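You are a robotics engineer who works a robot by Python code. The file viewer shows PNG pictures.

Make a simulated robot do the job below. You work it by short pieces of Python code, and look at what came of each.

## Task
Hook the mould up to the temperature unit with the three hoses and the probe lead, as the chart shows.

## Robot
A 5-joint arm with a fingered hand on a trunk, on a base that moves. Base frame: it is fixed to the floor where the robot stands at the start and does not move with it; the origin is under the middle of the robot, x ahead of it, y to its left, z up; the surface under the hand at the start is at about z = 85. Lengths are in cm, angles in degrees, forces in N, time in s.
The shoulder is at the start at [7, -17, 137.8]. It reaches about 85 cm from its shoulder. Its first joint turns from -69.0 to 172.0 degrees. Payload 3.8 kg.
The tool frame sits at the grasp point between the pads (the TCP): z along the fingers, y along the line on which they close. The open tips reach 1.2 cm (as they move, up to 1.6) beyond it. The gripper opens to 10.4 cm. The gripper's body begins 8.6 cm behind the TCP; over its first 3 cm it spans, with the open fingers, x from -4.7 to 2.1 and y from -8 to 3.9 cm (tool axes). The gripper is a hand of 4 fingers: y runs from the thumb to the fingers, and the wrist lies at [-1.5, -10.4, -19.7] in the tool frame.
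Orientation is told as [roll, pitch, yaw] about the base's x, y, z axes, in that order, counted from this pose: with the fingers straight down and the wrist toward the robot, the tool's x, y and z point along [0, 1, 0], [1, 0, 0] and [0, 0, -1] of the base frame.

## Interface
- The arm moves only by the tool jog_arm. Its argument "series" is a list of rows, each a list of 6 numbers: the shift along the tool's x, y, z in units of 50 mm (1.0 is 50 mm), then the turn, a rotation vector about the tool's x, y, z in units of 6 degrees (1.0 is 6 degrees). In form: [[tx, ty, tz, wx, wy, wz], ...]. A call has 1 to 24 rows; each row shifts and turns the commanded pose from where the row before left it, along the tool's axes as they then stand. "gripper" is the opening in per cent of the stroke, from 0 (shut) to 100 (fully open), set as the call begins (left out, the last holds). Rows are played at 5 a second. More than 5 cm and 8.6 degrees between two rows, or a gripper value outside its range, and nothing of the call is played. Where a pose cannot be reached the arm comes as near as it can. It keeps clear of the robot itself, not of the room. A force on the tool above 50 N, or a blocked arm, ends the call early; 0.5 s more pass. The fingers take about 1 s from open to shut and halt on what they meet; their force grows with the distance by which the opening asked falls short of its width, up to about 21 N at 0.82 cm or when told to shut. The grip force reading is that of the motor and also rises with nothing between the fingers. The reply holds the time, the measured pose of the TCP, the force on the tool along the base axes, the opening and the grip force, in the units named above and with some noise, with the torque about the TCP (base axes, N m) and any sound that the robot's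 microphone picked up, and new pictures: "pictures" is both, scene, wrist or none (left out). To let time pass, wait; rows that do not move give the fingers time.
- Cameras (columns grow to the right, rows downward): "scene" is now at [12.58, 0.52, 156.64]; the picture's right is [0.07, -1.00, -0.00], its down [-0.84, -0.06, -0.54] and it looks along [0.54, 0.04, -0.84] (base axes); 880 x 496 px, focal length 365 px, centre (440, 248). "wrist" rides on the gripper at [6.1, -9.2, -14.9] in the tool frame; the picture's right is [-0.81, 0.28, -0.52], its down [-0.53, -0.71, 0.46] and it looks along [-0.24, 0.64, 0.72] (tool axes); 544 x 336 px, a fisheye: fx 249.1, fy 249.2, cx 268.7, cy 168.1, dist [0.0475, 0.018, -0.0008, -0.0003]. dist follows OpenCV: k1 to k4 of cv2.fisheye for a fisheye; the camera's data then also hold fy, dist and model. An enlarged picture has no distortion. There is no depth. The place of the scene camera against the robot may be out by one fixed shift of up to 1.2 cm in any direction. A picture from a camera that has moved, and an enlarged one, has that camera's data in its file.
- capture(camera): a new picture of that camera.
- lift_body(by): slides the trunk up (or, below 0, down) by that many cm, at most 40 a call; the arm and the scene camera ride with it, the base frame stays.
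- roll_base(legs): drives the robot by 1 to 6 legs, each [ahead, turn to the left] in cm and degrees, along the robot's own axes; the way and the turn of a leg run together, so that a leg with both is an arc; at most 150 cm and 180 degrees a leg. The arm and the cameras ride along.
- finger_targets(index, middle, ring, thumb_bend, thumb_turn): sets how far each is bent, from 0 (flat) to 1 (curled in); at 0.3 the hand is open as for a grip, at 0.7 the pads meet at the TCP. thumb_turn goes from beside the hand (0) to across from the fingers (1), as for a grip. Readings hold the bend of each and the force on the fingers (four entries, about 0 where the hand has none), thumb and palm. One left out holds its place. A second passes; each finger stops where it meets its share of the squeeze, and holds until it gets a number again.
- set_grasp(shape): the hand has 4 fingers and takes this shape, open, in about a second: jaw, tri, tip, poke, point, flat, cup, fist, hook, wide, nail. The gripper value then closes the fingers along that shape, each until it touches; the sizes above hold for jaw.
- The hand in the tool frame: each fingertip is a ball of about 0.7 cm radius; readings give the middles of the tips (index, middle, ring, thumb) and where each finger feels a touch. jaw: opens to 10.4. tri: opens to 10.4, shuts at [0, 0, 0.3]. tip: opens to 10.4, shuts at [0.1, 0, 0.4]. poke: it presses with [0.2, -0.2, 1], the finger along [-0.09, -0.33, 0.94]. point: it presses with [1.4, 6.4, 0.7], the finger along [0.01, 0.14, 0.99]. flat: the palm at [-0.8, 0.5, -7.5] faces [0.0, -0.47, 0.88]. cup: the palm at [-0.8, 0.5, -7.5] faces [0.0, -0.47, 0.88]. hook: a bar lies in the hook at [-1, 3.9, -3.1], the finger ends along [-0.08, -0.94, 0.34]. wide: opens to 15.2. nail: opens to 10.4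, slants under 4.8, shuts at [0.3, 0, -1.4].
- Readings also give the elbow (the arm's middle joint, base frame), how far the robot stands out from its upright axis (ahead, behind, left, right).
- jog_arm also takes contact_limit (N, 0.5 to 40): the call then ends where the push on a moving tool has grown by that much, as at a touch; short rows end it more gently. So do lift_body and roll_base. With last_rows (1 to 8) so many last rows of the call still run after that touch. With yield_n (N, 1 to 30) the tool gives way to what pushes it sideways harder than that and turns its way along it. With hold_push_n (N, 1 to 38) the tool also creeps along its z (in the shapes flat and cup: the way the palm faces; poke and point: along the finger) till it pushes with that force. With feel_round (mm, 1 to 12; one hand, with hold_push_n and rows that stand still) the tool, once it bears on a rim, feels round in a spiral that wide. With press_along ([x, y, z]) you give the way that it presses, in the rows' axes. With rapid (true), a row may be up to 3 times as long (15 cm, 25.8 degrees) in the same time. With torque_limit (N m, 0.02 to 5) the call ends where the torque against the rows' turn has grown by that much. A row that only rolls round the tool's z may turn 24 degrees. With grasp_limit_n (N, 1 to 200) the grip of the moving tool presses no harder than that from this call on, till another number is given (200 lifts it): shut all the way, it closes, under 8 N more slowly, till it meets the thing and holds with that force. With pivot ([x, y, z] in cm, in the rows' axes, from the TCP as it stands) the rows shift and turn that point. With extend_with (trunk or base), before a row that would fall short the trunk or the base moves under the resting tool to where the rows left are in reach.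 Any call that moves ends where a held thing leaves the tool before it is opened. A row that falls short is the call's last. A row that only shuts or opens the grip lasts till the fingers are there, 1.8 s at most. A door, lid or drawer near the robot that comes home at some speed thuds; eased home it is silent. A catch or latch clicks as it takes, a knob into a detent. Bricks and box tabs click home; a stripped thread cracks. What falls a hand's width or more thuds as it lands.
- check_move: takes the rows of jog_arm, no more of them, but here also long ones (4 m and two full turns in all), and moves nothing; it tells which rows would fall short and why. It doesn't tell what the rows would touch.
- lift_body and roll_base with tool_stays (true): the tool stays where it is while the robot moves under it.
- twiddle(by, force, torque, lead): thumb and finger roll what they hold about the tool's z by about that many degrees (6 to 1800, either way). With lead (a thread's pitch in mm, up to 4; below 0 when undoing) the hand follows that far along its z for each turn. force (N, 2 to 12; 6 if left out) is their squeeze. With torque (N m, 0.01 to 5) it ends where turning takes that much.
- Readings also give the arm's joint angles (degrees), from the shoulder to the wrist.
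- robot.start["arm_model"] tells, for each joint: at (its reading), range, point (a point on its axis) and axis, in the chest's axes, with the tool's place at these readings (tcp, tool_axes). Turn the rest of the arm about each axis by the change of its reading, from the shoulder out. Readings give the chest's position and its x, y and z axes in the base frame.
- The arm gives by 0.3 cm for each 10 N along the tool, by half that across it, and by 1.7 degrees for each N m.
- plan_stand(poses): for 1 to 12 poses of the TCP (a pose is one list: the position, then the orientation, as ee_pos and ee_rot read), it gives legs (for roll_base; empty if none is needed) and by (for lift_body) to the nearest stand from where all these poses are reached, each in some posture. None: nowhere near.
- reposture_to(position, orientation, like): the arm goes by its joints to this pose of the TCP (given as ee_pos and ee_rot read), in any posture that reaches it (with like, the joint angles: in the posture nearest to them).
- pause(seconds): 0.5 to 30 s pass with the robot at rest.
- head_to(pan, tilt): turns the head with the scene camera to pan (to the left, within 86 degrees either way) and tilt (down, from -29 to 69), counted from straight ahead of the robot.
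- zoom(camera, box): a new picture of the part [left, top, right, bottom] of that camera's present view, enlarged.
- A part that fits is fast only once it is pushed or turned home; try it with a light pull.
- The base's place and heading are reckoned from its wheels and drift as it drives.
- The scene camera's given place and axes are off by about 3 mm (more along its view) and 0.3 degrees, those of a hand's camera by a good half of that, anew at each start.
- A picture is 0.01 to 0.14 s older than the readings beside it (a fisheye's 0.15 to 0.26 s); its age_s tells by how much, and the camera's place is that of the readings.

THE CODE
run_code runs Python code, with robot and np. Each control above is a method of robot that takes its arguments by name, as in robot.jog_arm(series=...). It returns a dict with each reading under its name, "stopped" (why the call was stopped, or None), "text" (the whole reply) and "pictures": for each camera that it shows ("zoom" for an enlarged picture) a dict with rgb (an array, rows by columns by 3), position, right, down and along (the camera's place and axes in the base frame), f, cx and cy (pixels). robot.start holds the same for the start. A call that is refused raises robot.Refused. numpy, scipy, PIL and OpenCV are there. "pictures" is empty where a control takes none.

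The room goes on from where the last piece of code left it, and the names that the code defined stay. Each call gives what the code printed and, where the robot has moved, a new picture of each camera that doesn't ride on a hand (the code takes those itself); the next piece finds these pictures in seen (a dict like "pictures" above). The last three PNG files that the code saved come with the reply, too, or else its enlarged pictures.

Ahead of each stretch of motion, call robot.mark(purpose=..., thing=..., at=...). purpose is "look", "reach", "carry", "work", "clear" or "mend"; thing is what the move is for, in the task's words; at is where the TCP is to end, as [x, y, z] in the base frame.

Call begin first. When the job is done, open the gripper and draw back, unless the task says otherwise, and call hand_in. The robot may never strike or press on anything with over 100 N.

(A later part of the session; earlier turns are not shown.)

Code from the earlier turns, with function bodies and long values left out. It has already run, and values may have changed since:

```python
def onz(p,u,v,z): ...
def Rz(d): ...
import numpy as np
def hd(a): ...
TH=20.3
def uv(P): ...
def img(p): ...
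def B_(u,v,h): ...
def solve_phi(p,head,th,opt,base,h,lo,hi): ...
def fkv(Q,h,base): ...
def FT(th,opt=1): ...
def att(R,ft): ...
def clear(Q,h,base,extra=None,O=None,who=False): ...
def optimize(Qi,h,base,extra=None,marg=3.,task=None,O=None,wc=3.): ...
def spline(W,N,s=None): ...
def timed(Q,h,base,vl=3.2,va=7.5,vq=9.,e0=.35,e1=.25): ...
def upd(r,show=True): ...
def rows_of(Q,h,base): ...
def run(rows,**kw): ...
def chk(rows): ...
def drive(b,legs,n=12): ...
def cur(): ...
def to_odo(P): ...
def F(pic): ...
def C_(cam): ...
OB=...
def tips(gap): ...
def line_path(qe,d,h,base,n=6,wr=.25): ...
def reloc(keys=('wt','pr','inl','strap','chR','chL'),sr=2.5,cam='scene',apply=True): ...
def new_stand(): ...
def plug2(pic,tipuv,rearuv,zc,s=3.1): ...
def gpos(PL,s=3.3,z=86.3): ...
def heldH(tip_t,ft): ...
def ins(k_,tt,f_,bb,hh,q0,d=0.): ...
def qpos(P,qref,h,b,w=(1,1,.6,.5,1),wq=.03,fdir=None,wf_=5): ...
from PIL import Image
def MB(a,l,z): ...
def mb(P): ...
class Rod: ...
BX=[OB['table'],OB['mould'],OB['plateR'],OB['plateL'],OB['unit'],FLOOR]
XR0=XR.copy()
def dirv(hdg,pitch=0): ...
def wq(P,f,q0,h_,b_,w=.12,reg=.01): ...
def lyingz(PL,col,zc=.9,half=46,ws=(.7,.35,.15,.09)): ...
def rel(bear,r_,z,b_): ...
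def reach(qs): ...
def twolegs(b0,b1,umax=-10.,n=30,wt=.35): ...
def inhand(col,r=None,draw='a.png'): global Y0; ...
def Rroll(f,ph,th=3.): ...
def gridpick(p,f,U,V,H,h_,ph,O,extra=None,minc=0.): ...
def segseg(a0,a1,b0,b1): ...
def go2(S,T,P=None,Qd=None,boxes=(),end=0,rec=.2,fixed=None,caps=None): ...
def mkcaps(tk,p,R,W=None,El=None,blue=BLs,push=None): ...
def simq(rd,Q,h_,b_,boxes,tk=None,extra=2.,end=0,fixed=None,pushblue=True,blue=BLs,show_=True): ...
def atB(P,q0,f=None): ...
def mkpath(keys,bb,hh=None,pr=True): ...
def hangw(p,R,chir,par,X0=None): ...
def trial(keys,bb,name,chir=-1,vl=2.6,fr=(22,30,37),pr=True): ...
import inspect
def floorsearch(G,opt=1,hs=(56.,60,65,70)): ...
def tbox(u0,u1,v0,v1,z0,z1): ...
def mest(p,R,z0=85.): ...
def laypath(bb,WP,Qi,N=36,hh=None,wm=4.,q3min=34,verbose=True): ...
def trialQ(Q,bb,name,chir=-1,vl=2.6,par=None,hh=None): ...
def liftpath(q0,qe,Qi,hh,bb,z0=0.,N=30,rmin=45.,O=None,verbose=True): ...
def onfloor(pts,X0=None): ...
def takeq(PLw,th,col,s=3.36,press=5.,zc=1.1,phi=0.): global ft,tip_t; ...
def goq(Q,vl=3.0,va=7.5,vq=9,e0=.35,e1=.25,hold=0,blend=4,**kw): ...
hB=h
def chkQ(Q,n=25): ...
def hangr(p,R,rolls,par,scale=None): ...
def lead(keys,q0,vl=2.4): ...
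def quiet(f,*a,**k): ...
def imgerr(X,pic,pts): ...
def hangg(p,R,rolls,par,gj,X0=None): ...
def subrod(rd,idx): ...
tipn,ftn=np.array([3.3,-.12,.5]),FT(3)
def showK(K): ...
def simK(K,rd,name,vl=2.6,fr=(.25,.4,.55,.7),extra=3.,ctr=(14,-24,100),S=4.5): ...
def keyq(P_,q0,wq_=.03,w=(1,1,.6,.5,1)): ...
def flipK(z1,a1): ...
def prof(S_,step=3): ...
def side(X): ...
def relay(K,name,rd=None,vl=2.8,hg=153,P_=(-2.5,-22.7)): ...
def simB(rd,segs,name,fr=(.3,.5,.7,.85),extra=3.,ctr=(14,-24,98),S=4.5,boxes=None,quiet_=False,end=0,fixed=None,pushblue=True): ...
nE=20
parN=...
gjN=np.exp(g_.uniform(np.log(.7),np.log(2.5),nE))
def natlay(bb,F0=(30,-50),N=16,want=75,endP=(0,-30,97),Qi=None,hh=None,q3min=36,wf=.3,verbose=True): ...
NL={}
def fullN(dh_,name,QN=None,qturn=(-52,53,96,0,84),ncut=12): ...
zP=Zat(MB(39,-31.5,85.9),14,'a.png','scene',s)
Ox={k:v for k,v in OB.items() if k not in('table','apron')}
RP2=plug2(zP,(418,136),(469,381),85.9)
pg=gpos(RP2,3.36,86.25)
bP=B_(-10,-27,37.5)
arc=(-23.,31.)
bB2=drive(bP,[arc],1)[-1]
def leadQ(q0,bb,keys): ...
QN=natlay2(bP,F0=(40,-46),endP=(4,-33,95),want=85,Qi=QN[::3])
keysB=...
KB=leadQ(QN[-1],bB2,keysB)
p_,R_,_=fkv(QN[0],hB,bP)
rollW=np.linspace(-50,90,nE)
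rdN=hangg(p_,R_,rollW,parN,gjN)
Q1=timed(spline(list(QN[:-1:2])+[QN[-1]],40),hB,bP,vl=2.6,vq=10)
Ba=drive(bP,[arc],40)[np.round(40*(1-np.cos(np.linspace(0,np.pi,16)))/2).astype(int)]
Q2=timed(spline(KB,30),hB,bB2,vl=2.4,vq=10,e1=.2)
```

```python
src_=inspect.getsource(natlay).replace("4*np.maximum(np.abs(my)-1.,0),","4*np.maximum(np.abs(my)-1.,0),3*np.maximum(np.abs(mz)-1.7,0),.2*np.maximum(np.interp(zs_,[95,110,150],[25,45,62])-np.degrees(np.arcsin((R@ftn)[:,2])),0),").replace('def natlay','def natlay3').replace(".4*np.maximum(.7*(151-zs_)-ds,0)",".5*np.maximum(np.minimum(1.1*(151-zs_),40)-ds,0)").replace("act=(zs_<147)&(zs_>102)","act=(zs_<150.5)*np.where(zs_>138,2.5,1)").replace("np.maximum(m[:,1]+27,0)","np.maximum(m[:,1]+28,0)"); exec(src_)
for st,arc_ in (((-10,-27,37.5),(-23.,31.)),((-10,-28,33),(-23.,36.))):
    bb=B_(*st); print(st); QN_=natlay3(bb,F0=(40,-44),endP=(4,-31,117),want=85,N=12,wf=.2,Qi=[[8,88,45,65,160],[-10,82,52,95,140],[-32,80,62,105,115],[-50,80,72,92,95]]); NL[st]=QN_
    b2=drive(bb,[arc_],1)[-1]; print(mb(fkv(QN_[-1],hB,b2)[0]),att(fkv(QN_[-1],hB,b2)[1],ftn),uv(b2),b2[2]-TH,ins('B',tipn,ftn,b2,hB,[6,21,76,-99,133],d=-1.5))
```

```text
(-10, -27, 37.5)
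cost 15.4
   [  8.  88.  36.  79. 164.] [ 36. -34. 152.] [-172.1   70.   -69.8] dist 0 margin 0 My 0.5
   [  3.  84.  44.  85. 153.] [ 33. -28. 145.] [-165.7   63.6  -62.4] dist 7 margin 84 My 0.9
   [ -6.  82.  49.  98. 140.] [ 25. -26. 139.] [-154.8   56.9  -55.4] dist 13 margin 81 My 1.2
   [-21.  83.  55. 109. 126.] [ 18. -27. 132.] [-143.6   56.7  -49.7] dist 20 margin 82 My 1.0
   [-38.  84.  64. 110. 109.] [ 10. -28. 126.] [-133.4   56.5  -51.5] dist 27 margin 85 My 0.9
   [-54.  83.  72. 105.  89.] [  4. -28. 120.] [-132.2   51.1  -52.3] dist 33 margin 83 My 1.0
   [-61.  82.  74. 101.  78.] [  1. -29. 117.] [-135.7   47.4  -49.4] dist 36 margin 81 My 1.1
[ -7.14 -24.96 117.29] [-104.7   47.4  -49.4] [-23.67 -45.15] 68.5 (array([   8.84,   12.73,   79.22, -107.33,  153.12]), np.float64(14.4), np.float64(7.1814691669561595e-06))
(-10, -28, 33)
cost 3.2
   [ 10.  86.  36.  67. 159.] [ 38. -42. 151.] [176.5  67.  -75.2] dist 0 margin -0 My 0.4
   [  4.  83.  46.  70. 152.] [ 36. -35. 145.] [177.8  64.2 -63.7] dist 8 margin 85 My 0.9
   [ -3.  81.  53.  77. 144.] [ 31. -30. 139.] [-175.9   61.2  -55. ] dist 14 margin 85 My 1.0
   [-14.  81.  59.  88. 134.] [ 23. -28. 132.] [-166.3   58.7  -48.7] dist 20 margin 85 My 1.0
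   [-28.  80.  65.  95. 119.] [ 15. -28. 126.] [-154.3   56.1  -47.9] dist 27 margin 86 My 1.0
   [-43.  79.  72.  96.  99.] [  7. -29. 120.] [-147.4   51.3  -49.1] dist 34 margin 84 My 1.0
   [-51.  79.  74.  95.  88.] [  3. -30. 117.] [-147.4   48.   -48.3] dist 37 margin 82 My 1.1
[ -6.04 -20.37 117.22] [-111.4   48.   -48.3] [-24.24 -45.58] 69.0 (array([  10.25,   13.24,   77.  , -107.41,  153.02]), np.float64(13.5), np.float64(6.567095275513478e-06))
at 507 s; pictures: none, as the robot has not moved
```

```python
src_=src_.replace("np.minimum(1.1*(151-zs_),40)","np.minimum(1.1*(151-zs_),48)").replace('def natlay3','def natlay4').replace("np.where(zs_>138,2.5,1)","np.where(zs_>138,2.5,np.clip((zs_-100)/15,0,1))"); exec(src_)
def fullM(st,arc_,name,F0=(40,-46),endP=(-8,-31,94),rolls=rollW,want=80,sim=True):
    bb=B_(*st); QN_=natlay4(bb,F0=F0,endP=endP,want=want,N=18,wf=.3,Qi=[[8,88,38,55,160],[-10,82,50,80,140],[-35,76,65,85,110],[-55,66,85,50,85],[-57,55,100,0,85]]); b2=drive(bb,[arc_],1)[-1]
    p,R,_=fkv(QN_[-1],hB,b2); print('after arc',mb(p).round(1),att(R,ftn),clear(QN_[-1],hB,b2,heldH(tipn,ftn),who=True),uv(b2),b2[2]-TH,ins('B',tipn,ftn,b2,hB,[6,21,76,-99,133],d=-1.5))
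    if not sim: return QN_
    KB=leadQ(QN_[-1],b2,keysB[1:]); p_,R_,_=fkv(QN_[0],hB,bb); rd=hangg(p_,R_,rolls,parN,gjN)
    Q1=timed(spline(list(QN_[:-1:2])+[QN_[-1]],40),hB,bb,vl=2.6,vq=10); Ba=drive(bb,[arc_],40)[np.round(40*(1-np.cos(np.linspace(0,np.pi,13)))/2).astype(int)]; Q2=timed(spline(KB,30),hB,b2,vl=2.4,vq=10,e1=.2)
    return QN_,simB(rd,[(Q1,hB,bb),(Q1[-1],hB,Ba),(Q2,hB,b2)],name,fr=(.2,.35,.52,.7))
SM=fullM((-17,-32,33),(-12.,30.),'a.png')
```

```text
cost 7.9
   [ 14.  84.  36.  53. 156.] [ 35. -49. 151.] [170.7  67.5 -84.3] dist 0 margin -0 My 0.2
   [  6.  81.  47.  53. 149.] [ 34. -41. 144.] [163.7  64.3 -65.6] dist 8 margin 79 My 0.8
   [ -2.  80.  55.  60. 143.] [ 29. -34. 138.] [166.5  61.4 -52.9] dist 16 margin 80 My 1.0
   [-13.  79.  62.  70. 135.] [ 22. -30. 131.] [175.4  60.1 -44.5] dist 23 margin 81 My 1.0
   [-25.  77.  69.  77. 123.] [ 13. -28. 124.] [-172.2   58.1  -42.6] dist 31 margin 83 My 1.0
   [-38.  73.  77.  79. 105.] [  4. -28. 117.] [-164.    53.7  -44.7] dist 38 margin 82 My 1.0
   [-49.  68.  83.  72.  87.] [ -4. -28. 111.] [-168.8   47.2  -42.3] dist 44 margin 75 My 1.1
   [-56.  60.  88.  58.  73.] [ -8. -28. 104.] [175.8  39.2 -32.7] dist 48 margin 65 My 1.0
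   [-58.  52.  90.  40.  65.] [ -9. -30.  97.] [158.   29.8 -20.8] dist 48 margin 55 My 0.8
   [-57.  48.  91.  30.  62.] [ -9. -31.  94.] [149.8  24.5 -15.3] dist 48 margin 50 My 0.6
after arc [-12.1 -20.5  94.1] [179.8  24.5 -15.3] {} [-24.94 -40.82] 63.0 (array([   5.3 ,   12.57,   84.25, -105.32,  148.88]), np.float64(17.2), np.float64(8.048604969736e-06))
  pitch min [-0.1 -0.3 -0.4  0.  -0.1 -0.2 -0.1 -0.1 -0.2 -0.1 -0.1 -0.  -0.3 -0.1 -0.  -0.3 -0.  -1.2 -0.3 -1.3] max [1.8 1.8 1.6 1.2 1.2 1.6 1.3 1.2 1.5 1.4 1.3 1.3 1.5 1.3 1.1 1.4 1.5 1.1 1.6 1.2] last [0.5 0.4 0.4 0.5 0.5 0.5 0.5 0.6 0.8 0.5 0.6 0.7 0.6 1.  1.  0.8 1.4 0.9 1.5 1.1] | yaw max [2.5 3.1 3.  2.5 2.9 3.1 2.4 2.8 3.5 2.8 3.1 2.9 2.8 2.7 2.8 3.3 2.9 3.1 2.7 2.5] last [-1.3 -1.7 -1.7 -1.3 -1.4 -1.7 -1.3 -1.4 -1.9 -1.5 -1.6 -1.6 -1.6 -1.6 -1.6 -1.9 -1.7 -1.9 -1.6 -1.6]
  other plug [((11, -36, 86), -15, 0), ((12, -35, 86), -11, 0), ((11, -35, 86), -14, 0), ((12, -35, 86), -12, 0), ((13, -35, 86), -7, 0), ((10, -35, 86), -16, 0), ((11, -35, 86), -14, 0), ((13, -35, 86), -10, 0), ((12, -35, 86), -12, 0), ((10, -35, 86), -15, 0), ((13, -35, 86), -9, 0), ((10, -35, 86), -14, 0), ((9, -36, 86), -18, 0), ((10, -36, 86), -16, 0), ((12, -35, 86), -11, 0), ((12, -35, 86), -10, 0), ((10, -27, 86), -9, 0), ((12, -35, 86), -11, 0), ((9, -26, 86), -3, 0), ((7, -23, 86), 1, 0)]
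  rows 77 turns [(-69, 132), (-69, 135), (-74, 132), (-67, 135), (-63, 139), (-72, 131), (-74, 133), (-59, 136), (-64, 134), (-74, 131), (-61, 137), (-75, 132), (-79, 129), (-67, 130), (-57, 135), (-66, 136), (101, 138), (-59, 134), (104, 145), (113, 150)] 
  knee [[-0.0, -13.0], [-0.0, -13.0], [-0.0, -12.0], [-0.0, -13.0], [-0.0, -13.0], [-1.0, -12.0], [-0.0, -12.0], [-1.0, -13.0], [-1.0, -13.0], [-0.0, -12.0], [-1.0, -13.0], [-0.0, -12.0], [-0.0, -12.0], [-1.0, -13.0], [-1.0, -13.0], [-0.0, -13.0], [-15.0, -21.0], [-0.0, -13.0], [-16.0, -20.0], [-18.0, -19.0]]
at 507 s; pictures: a.png
```

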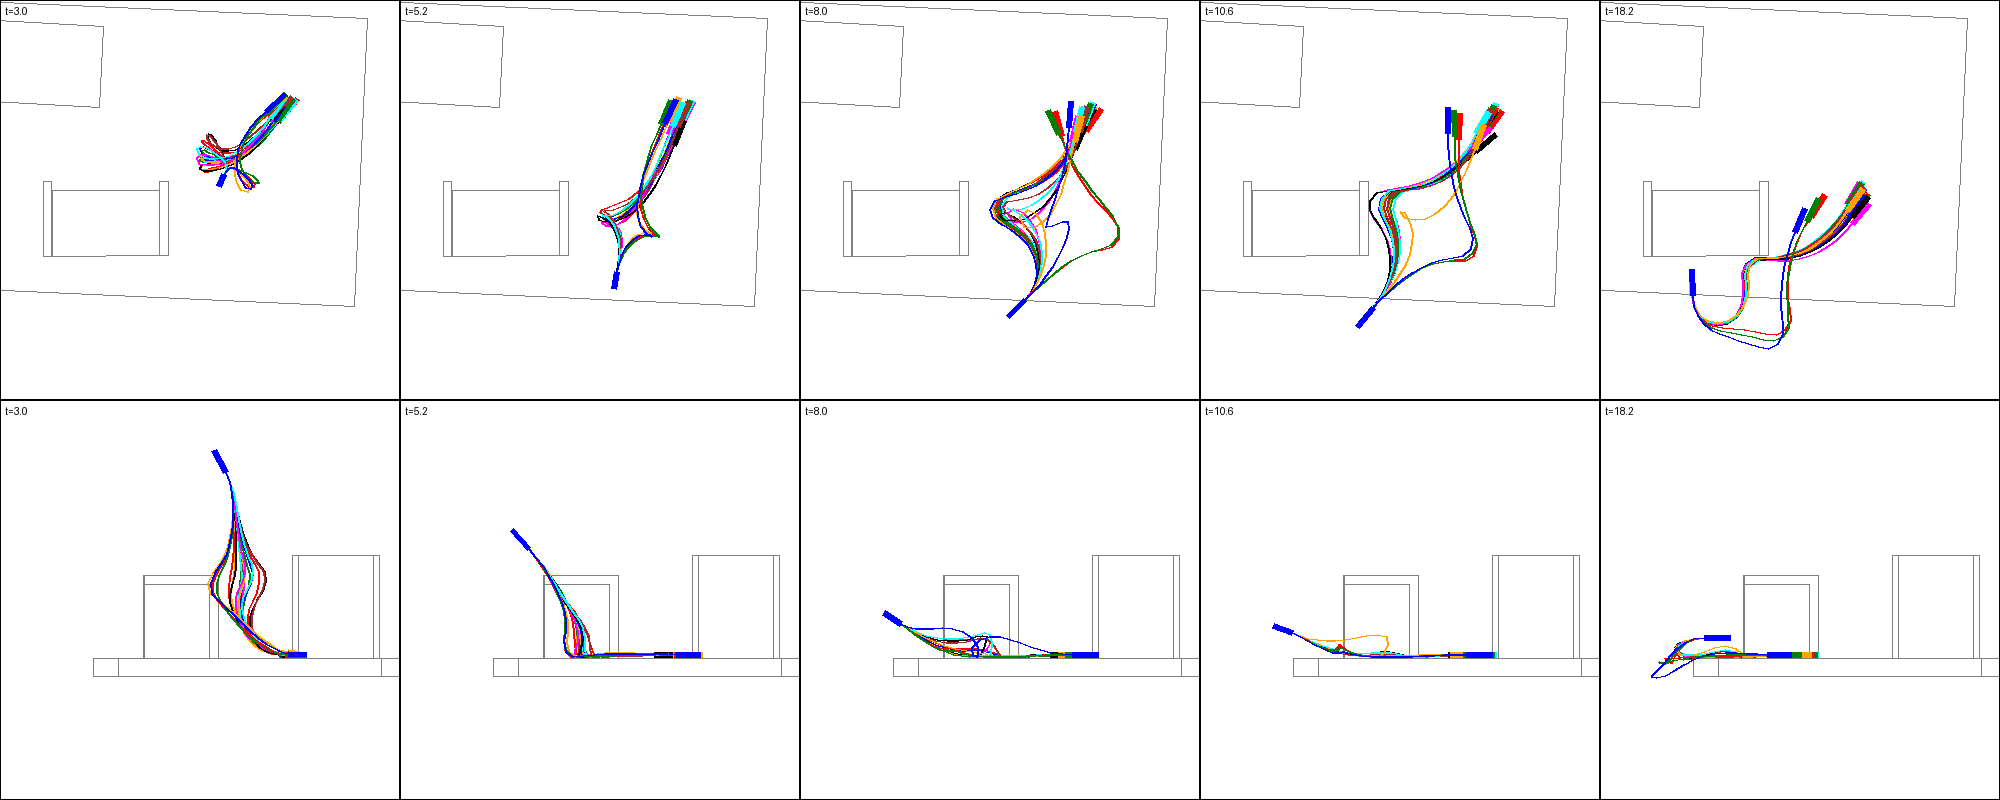

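```python
q,h,b=cur(); bP=B_(-10,-27,37.5); hP=125.
for h_ in (122,124,126,128): print(h_,[(round(float(s_['phi']),1),s_['q'].round(0)) for s_ in solve_phi(pg,RP2[1],3,1,bP,h_,-4,4)])
qg=solve_phi(pg,RP2[1],3,1,bP,hP,-4,4)[0]['q']; qpre=line_path(qg,[0,0,8],hP,bP)[0]; print(qpre.round(0),att(fkv(qpre,hP,bP)[1],FT(3)))
legs=twolegs(b,bP,umax=-9.5); print(legs); Bs=drive(b,legs)
up=line_path(q,[0,0,5],h,b)[::-1]; Qi=spline([q,up[3],up[-1],(up[-1]+qpre)/2+[0,8,0,0,0],qpre],26); Qo=optimize(Qi,h,b,tips(3),marg=4.)
Qd=timed(Qo,h,b,vl=4,va=8,vq=10); p,R,_=fkv(Qd,h,b)
for i in list(range(0,6))+list(range(6,len(Qd),3)): print(i,Qd[i].round(0),mb(p[i]).round(1),att(R[i],FT(3)),clear(Qd[i],h,b,tips(3),who=True))
for x in Bs[::3]: print(np.r_[uv(x),x[2]-TH].round(0),mb(fkv(qpre,h,x)[0]).round(0),clear(qpre,h,x,tips(3),who=True))
print(clear(qpre,hP,bP,tips(3),who=True))
```

```text
122 [(-0.7, array([  30.,   45.,   64., -101.,   92.]))]
124 [(-0.1, array([ 30.,  44.,  61., -98.,  93.]))]
126 [(0.6, array([ 30.,  43.,  58., -95.,  93.]))]
128 [(1.5, array([ 30.,  42.,  55., -91.,  94.]))]
[  34.   47.   68. -108.   88.] [30.5 -0.7 -0.9]
[[ -0.92 -75.78]
 [ 17.54  57.69]]
0 [-49.  48.  81.   2.  60.] [ -2.4 -22.7  86.6] [153.4   0.3   0.1] {'table': (0.3, (17,)), 'mould': (3.7, (19,)), 'plateR': (1.8, (19,)), 'sD': (5.7, (11,)), 'apron': (3.4, (17,))}
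1 [-48.  50.  80.   0.  64.] [ -0.6 -23.5  87. ] [149.6  -0.1   1. ] {'table': (0.7, (17,)), 'mould': (4.4, (11,)), 'plateR': (2.5, (11,)), 'apron': (3.8, (17,))}
2 [-48.  53.  79.  -3.  71.] [  2.4 -24.5  87.8] [143.8  -0.9   1.7] {'table': (1.5, (17,)), 'mould': (5.7, (11,)), 'plateR': (3.7, (11,)), 'apron': (4.6, (17,))}
3 [-46.  56.  78.  -8.  79.] [  6.  -25.4  89. ] [136.7  -2.4   1.3] {'table': (2.8, (17,)), 'plateR': (5.1, (11,)), 'apron': (5.9, (17,))}
4 [-45.  58.  77. -13.  85.] [  9.6 -26.1  90.5] [129.6  -3.8  -0.2] {'table': (4.3, (16,)), 'plateR': (5.4, (5,))}
5 [-43.  60.  76. -18.  91.] [ 13.2 -26.4  92.2] [122.6  -5.   -3. ] {'plateR': (4.2, (5,))}
6 [-39.  62.  76. -25.  95.] [ 16.7 -26.5  94.1] [115.3  -5.9  -6.6] {'plateR': (4.0, (5,))}
9 [-24.  61.  76. -50.  99.] [ 24.5 -24.6 100.4] [ 93.1  -4.9 -17.8] {'plateR': (4.0, (9,))}
12 [  1.  55.  75. -78.  95.] [ 27.9 -19.  107.4] [ 70.2   0.8 -18.1] {}
15 [  26.   49.   70. -101.   90.] [ 27.5 -11.7 114.2] [52.7  0.9 -6. ] {}
[-26. -29.  56.] [ 27.  -9. 117.] {}
[-26. -29.  37.] [ 22. -34. 117.] {}
[-26. -30.  18.] [  9. -57. 117.] {}
[-26. -30.  -1.] [-10. -73. 117.] {}
[-27. -30. -20.] [-34. -83. 117.] {}
[-22. -31.  -6.] [-11. -78. 117.] {}
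[-18. -30.   9.] [  9. -67. 117.] {}
[-14. -29.  23.] [ 26. -51. 117.] {}
[-10. -27.  37.] [ 38. -32. 117.] {}
{'plateR': (5.6, (25,))}
at 507 s; pictures: none, as the robot has not moved
```

```python
legs=twolegs(b,bP,umax=-9.5,wt=.8); print(legs); Bs=drive(b,legs)
up=line_path(q,[0,0,4],h,b)[::-1]; m1=qpos(MB(4,-27,98),np.array([-50,62,85,-25,80.]),h,b); m2=qpos(MB(20,-26,110),np.array([-12,60,80,-72,92.]),h,b)
Qo=spline([q,up[3],up[-1],m1,m2,qpre],40); Qd=timed(Qo,h,b,vl=4,va=8,vq=10); p,R,_=fkv(Qd,h,b)
for i in list(range(0,6))+list(range(6,len(Qd),3)): print(i,Qd[i].round(0),mb(p[i]).round(1),att(R[i],FT(3)),clear(Qd[i],h,b,tips(3),who=True))
for x in Bs[::3]: print(np.r_[uv(x),x[2]-TH].round(0),mb(fkv(qpre,h,x)[0]).round(0),clear(qpre,h,x,tips(3),who=True))
chk(rows_of(Qd,h,b))
```

```text
[[-24.36 -49.87]
 [ 39.34  31.78]]
0 [-49.  48.  81.   2.  60.] [ -2.4 -22.7  86.6] [153.4   0.3   0.1] {'table': (0.3, (17,)), 'mould': (3.7, (19,)), 'plateR': (1.8, (19,)), 'sD': (5.7, (11,)), 'apron': (3.4, (17,))}
1 [-52.  53.  85.   1.  65.] [ -2.3 -22.7  88.3] [154.1   1.2   2.1] {'table': (2.0, (17,)), 'mould': (3.6, (19,)), 'plateR': (1.7, (19,)), 'sD': (5.6, (11,)), 'apron': (5.1, (17,))}
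2 [-58.  60.  90.  -1.  72.] [ -2.3 -22.7  90.6] [155.    2.3   5.8] {'table': (4.1, (17,)), 'mould': (3.5, (19,)), 'plateR': (1.6, (19,)), 'sD': (5.8, (11,))}
3 [-62.  66.  96. -11.  78.] [ -2.5 -22.9  92. ] [154.3  -1.6  10.5] {'table': (5.4, (17,)), 'mould': (3.6, (19,)), 'plateR': (1.7, (19,))}
4 [-63.  68. 100. -21.  79.] [ -2.2 -23.5  92.6] [153.   -7.3  12.6] {'table': (5.8, (16,)), 'mould': (3.8, (14,)), 'plateR': (1.9, (14,))}
5 [-63.  69. 104. -30.  79.] [ -1.5 -24.2  93.2] [151.1 -13.5  13.5] {'mould': (3.9, (14,)), 'plateR': (1.9, (14,))}
6 [-62.  69. 106. -40.  78.] [ -0.4 -25.   94.2] [148.5 -19.9  13.5] {'mould': (4.1, (14,)), 'plateR': (2.1, (14,))}
9 [-54.  68. 109. -68.  79.] [  4.9 -27.2  98.6] [131.  -37.2   5.2] {'plateR': (3.5, (14,))}
12 [-41.  66. 104. -85.  83.] [ 11.5 -27.7 103.6] [101.1 -39.5 -14.4] {'plateR': (5.4, (5,))}
15 [-25.  64.  96. -95.  88.] [ 17.3 -27.2 107.9] [ 75.8 -28.6 -26.7] {}
18 [  -4.   59.   85. -102.   92.] [ 21.9 -24.1 111.2] [ 58.4 -13.8 -24.7] {}
21 [  22.   51.   73. -107.   90.] [ 25.5 -15.  114.2] [49.5 -3.6 -9.4] {}
24 [  34.   47.   68. -108.   88.] [ 26.8  -9.2 116.7] [48.6 -0.7 -0.9] {}
[-26. -29.  56.] [ 27.  -9. 117.] {}
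[-30. -34.  43.] [ 21. -30. 117.] {}
[-35. -38.  31.] [ 10. -49. 117.] {}
[-40. -40.  18.] [ -5. -66. 117.] {}
[-46. -41.   6.] [-23. -79. 117.] {}
[-36. -40.  14.] [ -5. -70. 117.] {}
[-27. -37.  22.] [ 11. -59. 117.] {}
[-18. -32.  30.] [ 26. -46. 117.] {}
[-10. -27.  38.] [ 38. -32. 117.] {}
every row is in reach
fingertips at the last pose, as now bent (base frame): [[57.0, 0.0, 116.4], [56.0, -1.5, 116.4], [52.5, -1.4, 122.2], [52.8, 1.7, 116.4]]
at 507 s; pictures: scene
```

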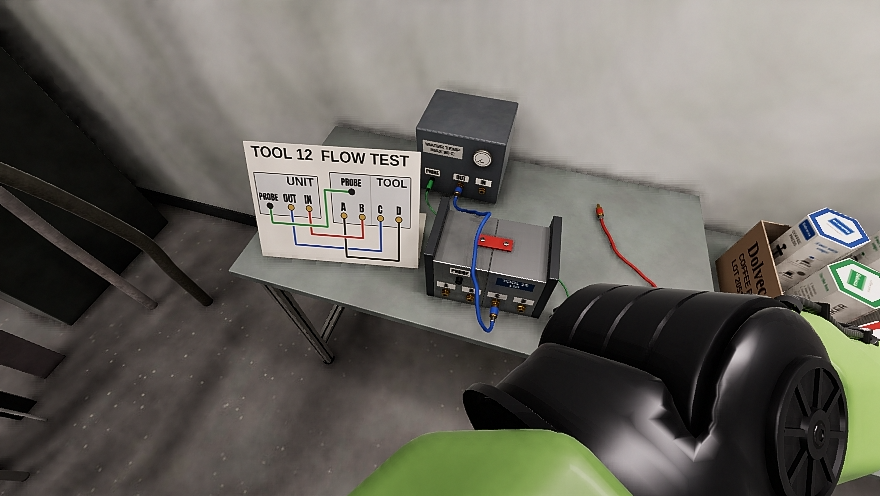

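```python
up=line_path(q,[0,0,2],h,b)[::-1]
Qo=spline([q,up[-1],[-54,60,82,2,80],[-42,64,78,-18,94],[-10,58,76,-66,95],qpre],40); Qd=timed(Qo,h,b,vl=4,va=8,vq=10); p,R,_=fkv(Qd,h,b)
for i in list(range(0,6))+list(range(6,len(Qd),3)): print(i,Qd[i].round(0),mb(p[i]).round(1),att(R[i],FT(3)),clear(Qd[i],h,b,tips(3),who=True))
def tdt(b0,b1,back=False):
    d=b1[:2]-b0[:2]; a=np.degrees(np.arctan2(d[1],d[0]))+(180 if back else 0); w_=lambda x:(x+180)%360-180
    return [[0.,float(w_(a-b0[2]))],[float(np.linalg.norm(d))*(-1 if back else 1),0.],[0.,float(w_(b1[2]-a))]]
legs=tdt(b,bP); print(legs,min(clear(qpre,h,x,tips(3)) for x in drive(b,legs)))
ok_=clear(Qd[3:],h,b,tips(3)).min()>1.4; print(ok_)
if ok_:
    robot.mark(purpose='mend',thing='red hose (take its other plug, so that it lies right)',at=to_odo(pg))
    r=run(rows_of(Qd,h,b),gripper=30)
    if not r['stopped']:
        s=C_('scene'); r=upd(robot.roll_base(legs=legs)); new_stand(); reloc(sr=3.5); q,h,b=cur(); print(uv(b),b[2]-TH)
```

```text
0 [-49.  48.  81.   2.  60.] [ -2.4 -22.7  86.6] [153.4   0.3   0.1] {'table': (0.3, (17,)), 'mould': (3.7, (19,)), 'plateR': (1.8, (19,)), 'sD': (5.7, (11,)), 'apron': (3.4, (17,))}
1 [-52.  52.  85.   1.  64.] [ -2.4 -22.7  88.3] [154.3   1.1   2.1] {'table': (2.0, (17,)), 'mould': (3.6, (19,)), 'plateR': (1.7, (19,)), 'sD': (5.6, (11,)), 'apron': (5.1, (17,))}
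2 [-54.  57.  85.   2.  72.] [ -1.  -23.4  89.6] [151.6   3.    3.8] {'table': (3.2, (17,)), 'mould': (4.4, (11,)), 'plateR': (2.4, (11,))}
3 [-54.  60.  82.   2.  81.] [  2.4 -24.4  90.6] [145.5   3.6   4.2] {'table': (4.2, (17,)), 'mould': (5.7, (11,)), 'plateR': (3.7, (11,))}
4 [-51.  62.  80.  -2.  87.] [  6.3 -24.6  91.5] [139.6   2.    2.8] {'table': (5.2, (17,)), 'plateR': (4.2, (11,))}
5 [-48.  63.  79.  -7.  90.] [ 10.1 -24.4  92.6] [133.6  -0.2   0.2] {'plateR': (4.3, (11,))}
6 [-44.  64.  78. -14.  93.] [ 13.8 -24.1  93.9] [127.3  -2.4  -3.1] {'plateR': (4.4, (7,))}
9 [-30.  63.  77. -38.  97.] [ 22.7 -23.6  98.9] [106.   -5.5 -14.4] {'plateR': (3.6, (9,))}
12 [-12.  59.  76. -64.  95.] [ 26.9 -22.2 104. ] [ 82.8  -3.6 -20.1] {'plateR': (4.4, (20,))}
15 [ 13.  52.  72. -89.  92.] [ 27.9 -16.6 110. ] [ 60.8   0.2 -13.6] {}
18 [  31.   48.   68. -106.   89.] [ 27.  -10.1 115.7] [49.7 -0.3 -2.6] {}
[[0.0, -47.41915396836677], [15.965953287166283, 0.0], [0.0, 29.32691225209939]] 12.2598553031218
True
t 512.1 stop None pos [54.75, 0.59, 116.81] rot [2.8, -1.1, -34.7] F [-0.5, -0.5, 0.4] gap 3.08 gf 0.0 q [  33.4   47.5   68.2 -108.1   88.7] base [-12.89 -36.49  82.62] h 147.4
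    ["joints allow a turn about the tool's z of: [0.0, 0.0]"]
t 517.5 stop None pos [76.09, -12.98, 116.86] rot [2.6, -0.9, -52.6] F [0.1, -0.9, 0.3] gap 3.08 gf 0.0 q [  33.7   47.4   68.  -108.1   88.6] base [  0.16 -27.22  64.7 ] h 147.37
   wt 0.93 0.9 -0.3;   pr 0.96 0.94 -0.38;   inl 0.97 0.86 -0.22;   strap 0.8 0.58 -0.06;   chR 0.97 0.78 -0.18;   chL 0.97 0.98 -0.38;
 drift [-0.26 -1.35 -6.21] res 0.03 6
[-10.01 -26.76] 38.19329214780886
at 518 s; pictures: scene, 1051_zoom.png, 1052_zoom.png, 1053_zoom.png
```

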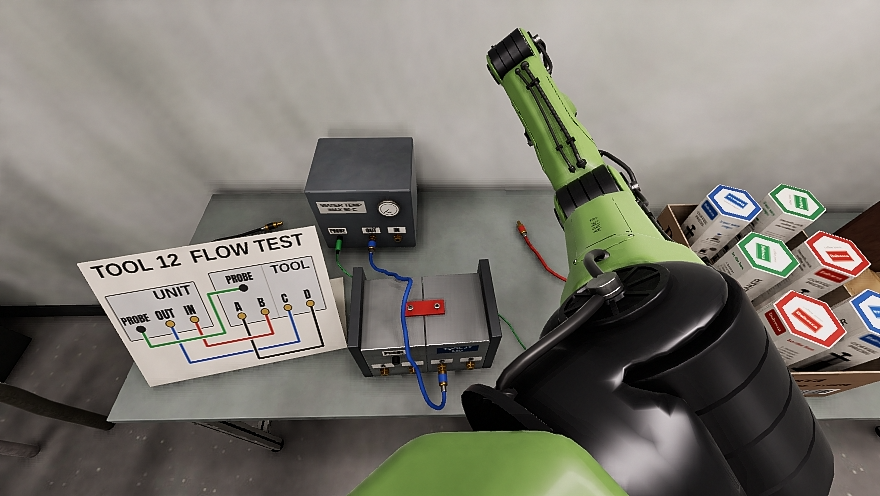

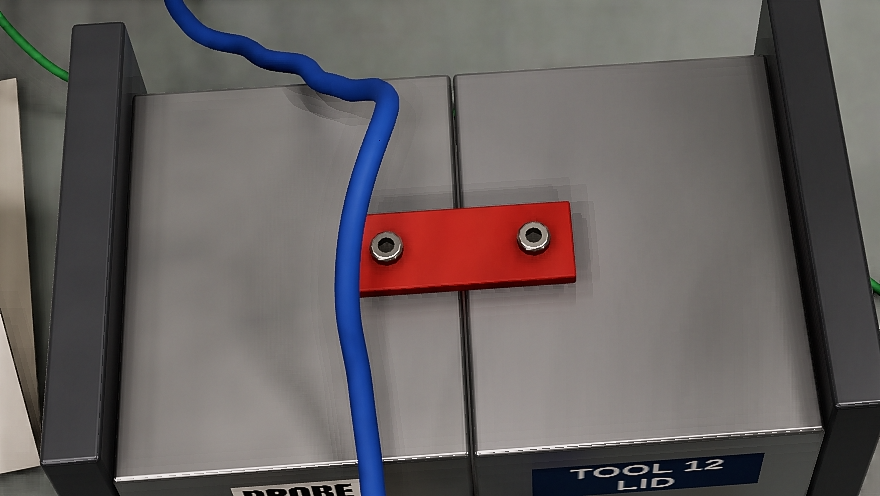

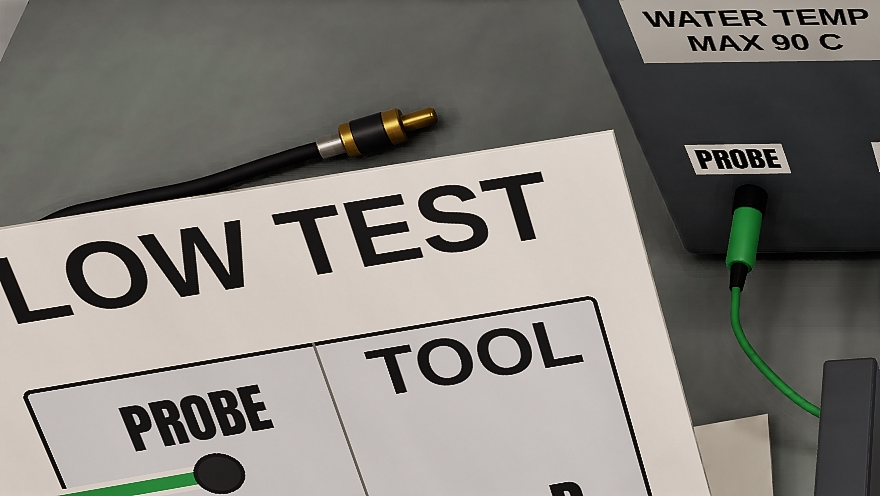

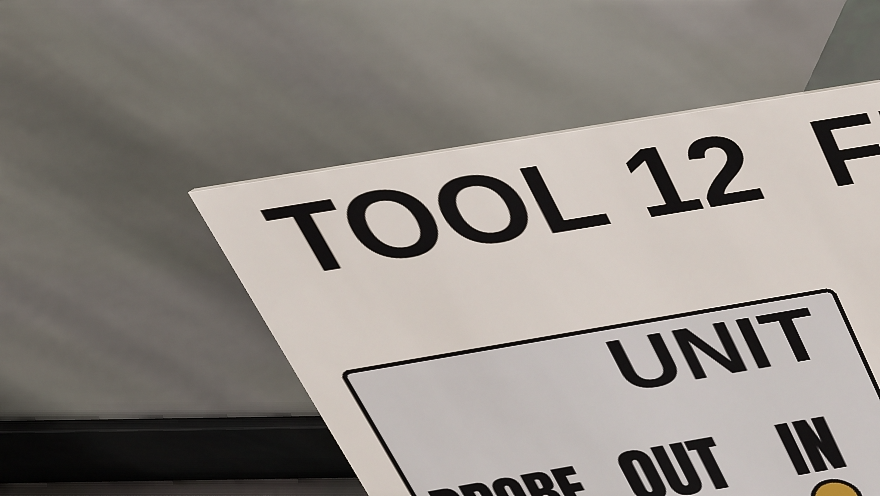

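```python
w=C_('wrist'); img(w).resize((1632,1008),Image.BICUBIC).save('w.png')
PLw=lyingz(RP2,'red',zc=85.9,half=26); pg=gpos(PLw,3.36,86.25)
for h_ in (122,124,126,128): print(h_,[(round(float(s_['phi']),1),s_['q'].round(0),round(float(clear(s_['q'],h_,b,tips(3),O=Ox)),1)) for s_ in solve_phi(pg,PLw[1],3,1,b,h_,-5,5)])
```

```text
edges {'sil': 40, 'band': 52, 'tip': 5} med res 0.008 cm sd depth 0.072
plug [ 79.79 -22.1   86.  ] 32.0 0.005 cam-fk [ 0.1  -0.07 -0.14] in tool [ 1.26  0.59 30.86]
122 [(-2.5, array([  28.,   46.,   66., -101.,   92.]), 3.4)]
124 [(-1.9, array([ 28.,  45.,  63., -98.,  93.]), 3.5)]
126 [(-1.1, array([ 27.,  44.,  60., -95.,  94.]), 3.6)]
128 [(-0.2, array([ 28.,  43.,  56., -91.,  94.]), 3.8)]
at 518 s; pictures: w.png, a.png
```

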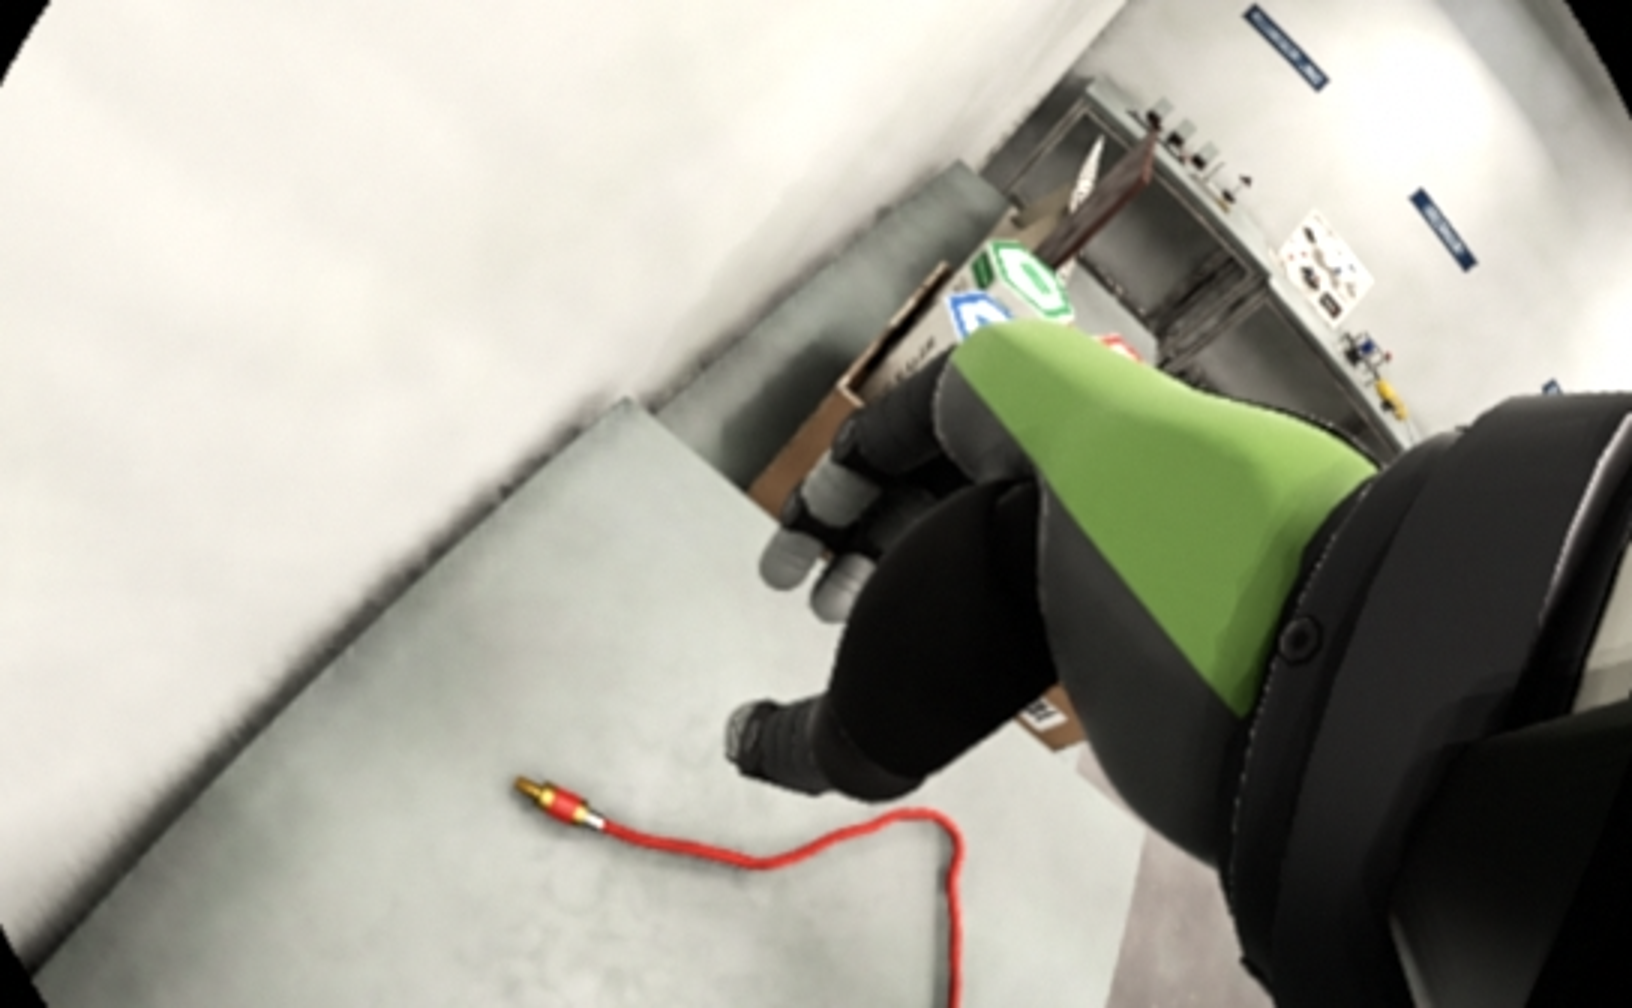

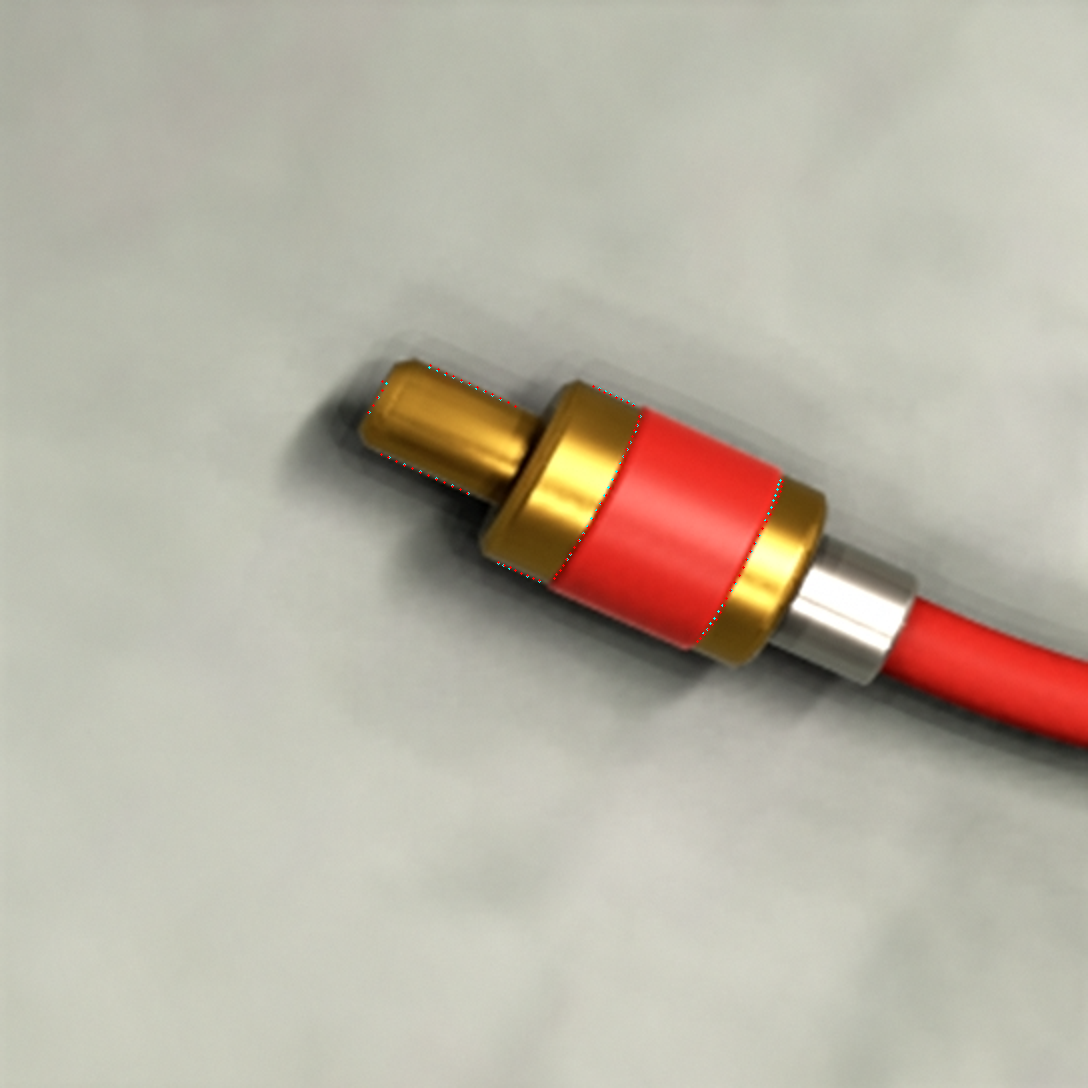

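```python
hP=126.5; qg=solve_phi(pg,PLw[1],3,1,b,hP,-5,5)[0]['q']; qHang=SM[0][0]; print(qg.round(0),qHang.round(0),mb(fkv(qHang,hP,b)[0]))
exec(inspect.getsource(liftpath).replace("1.5*(p[1]-p0-[0,0,1.8])","2*(p[1]-p0-[0,0,1.6]),.25*np.degrees(rvec(R0_.T@R[1]))").replace("np.maximum(np.abs(mz)-1.2,0)","np.maximum(np.abs(mz)-1.8,0)").replace("np.minimum(3,.4*np.arange(N))","np.minimum(7,3+.4*np.arange(N))").replace('def liftpath','def liftpath3'))
Ol={k:OB[k] for k in ('wall','unit','plateR','mould','blue3','carton')}
QUp=liftpath3(qg,qHang,[[22,52,65,-95,120],[14,68,72,-80,155],[10,82,72,-25,165]],hP,b,z0=85.,N=26,O=Ol)
HWp=[RP2[0],RP2[0]-5.8*hd(32)]+[onz(F(w),x/3,y/3,85.5) for x,y in ((680,848),(760,865),(830,842),(890,817),(930,815),(958,840),(952,900),(954,1000))]+[MB(3,-31,85.6),MB(-.9,-24.9,85.9),MB(-5.4,-21.2,85.9)]
XG=onfloor(HWp); Xr=XR0.copy(); d0=(Xr[0]-Xr[1])/5.8; Xr=(Xr-Xr[1])@Rz(-np.degrees(np.arctan2(d0[1],d0[0]))).T; Xr[:,2]=0; Xr[:,1]*=-1; print(side([XG]),side([Xr]))
rdU=Rod(XG,Xr,parN[:8]); go2(rdU,.6,None,None,boxes=BX)
Qd=timed(QUp,hP,b,vl=3.0,va=7.5,vq=9); Hs=np.linspace(hP,hB,14); bL=B_(-17,-32,33); Bs=b+(bL-b)*((1-np.cos(np.linspace(0,np.pi,10)))/2)[:,None]
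SU=simB(rdU,[(Qd,hP,b),(Qd[-1],Hs,b),(Qd[-1],hB,Bs)],'a.png',fr=(.25,.45,.62,.8),ctr=(22,-28,110),S=4.)
```

```text
[ 27.  44.  59. -94.  94.] [ 14.  84.  36.  53. 156.] [ 45.25 -37.24 130.16]
cost 5.6
0 [ 27.  44.  59. -94.  94.] [ 64. -49.  86.] r 77.0 [32.  0. -1.] My 0.2 Mz 0.0
1 [ 26.  45.  63. -95.  94.] [ 64. -49.  88.] r 77.0 [33.3  1.6 -2.4] My 0.3 Mz 0.0
2 [ 24.  46.  67. -94.  95.] [ 65. -49.  89.] r 78.0 [35.6  4.3 -3.9] My 0.4 Mz 0.0
3 [ 21.  47.  70. -91.  96.] [ 66. -49.  90.] r 79.0 [39.   7.6 -5.7] My 0.4 Mz 0.0
4 [ 19.  48.  73. -87.  97.] [ 67. -49.  90.] r 80.0 [43.1 11.3 -7.6] My 0.4 Mz 0.1
5 [ 16.  49.  76. -81.  98.] [ 68. -48.  91.] r 81.0 [48.  15.3 -9.7] My 0.5 Mz 0.1
6 [ 13.  51.  78. -75. 100.] [ 69. -48.  92.] r 82.0 [ 53.4  19.2 -11.9] My 0.5 Mz 0.1
8 [  7.  54.  79. -60. 104.] [ 71. -46.  93.] r 83.0 [ 65.8  26.9 -16.7] My 0.5 Mz 0.2
10 [  2.  57.  78. -42. 108.] [ 72. -45.  94.] r 84.0 [ 79.4  33.9 -21.4] My 0.5 Mz 0.2
12 [ -2.  61.  75. -24. 114.] [ 73. -43.  96.] r 85.0 [ 93.7  40.3 -26.1] My 0.6 Mz 0.3
14 [ -4.  65.  71.  -5. 119.] [ 73. -43.  99.] r 84.0 [107.6  46.2 -30.6] My 0.6 Mz 0.4
16 [ -4.  69.  65.  12. 126.] [ 72. -43. 103.] r 84.0 [120.8  51.6 -35.5] My 0.7 Mz 0.5
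18 [ -3.  73.  58.  27. 132.] [ 72. -44. 108.] r 84.0 [132.9  56.3 -41.6] My 0.8 Mz 0.7
20 [  0.  76.  52.  38. 139.] [ 72. -46. 114.] r 84.0 [144.1  60.4 -49.6] My 0.7 Mz 0.8
22 [  5.  79.  45.  46. 145.] [ 72. -49. 120.] r 85.0 [155.1  63.9 -60.2] My 0.5 Mz 0.9
24 [ 11.  82.  39.  51. 152.] [ 71. -52. 127.] r 85.0 [168.1  66.6 -75. ] My 0.3 Mz 1.0
25 [ 14.  84.  36.  53. 156.] [ 71. -54. 130.] r 86.0 [175.9  67.5 -84.3] My 0.1 Mz 1.1
length 66.74126328086439
[(-128, -99)] [(-183, -179)]
  pitch min [-0.2 -0.5 -0.4 -0.2 -0.4 -0.4 -0.2 -0.3] max [0.9 0.9 0.9 0.8 0.8 1.  0.8 0.8] last [0.2 0.2 0.2 0.1 0.1 0.2 0.2 0.2] | yaw max [1.9 2.2 2.1 1.8 2.2 2.1 1.8 2.1] last [1.7 1.7 1.8 1.7 1.8 1.9 1.7 1.7]
  other plug [((34, -49, 95), 171, -88), ((35, -49, 95), 109, -90), ((35, -49, 95), 98, -90), ((33, -48, 95), 175, -88), ((33, -49, 95), -178, -87), ((35, -49, 95), 171, -90), ((34, -49, 95), 173, -89), ((34, -49, 95), 175, -89)]
  rows 51 turns [(177, 172), (179, 16), (178, 18), (-179, -175), (-178, -166), (178, 49), (179, 176), (-180, -176)] 
  knee [[39.0, -51.0], [40.0, -52.0], [40.0, -52.0], [38.0, -51.0], [39.0, -51.0], [40.0, -51.0], [39.0, -51.0], [39.0, -51.0]]
at 518 s; pictures: a.png
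```

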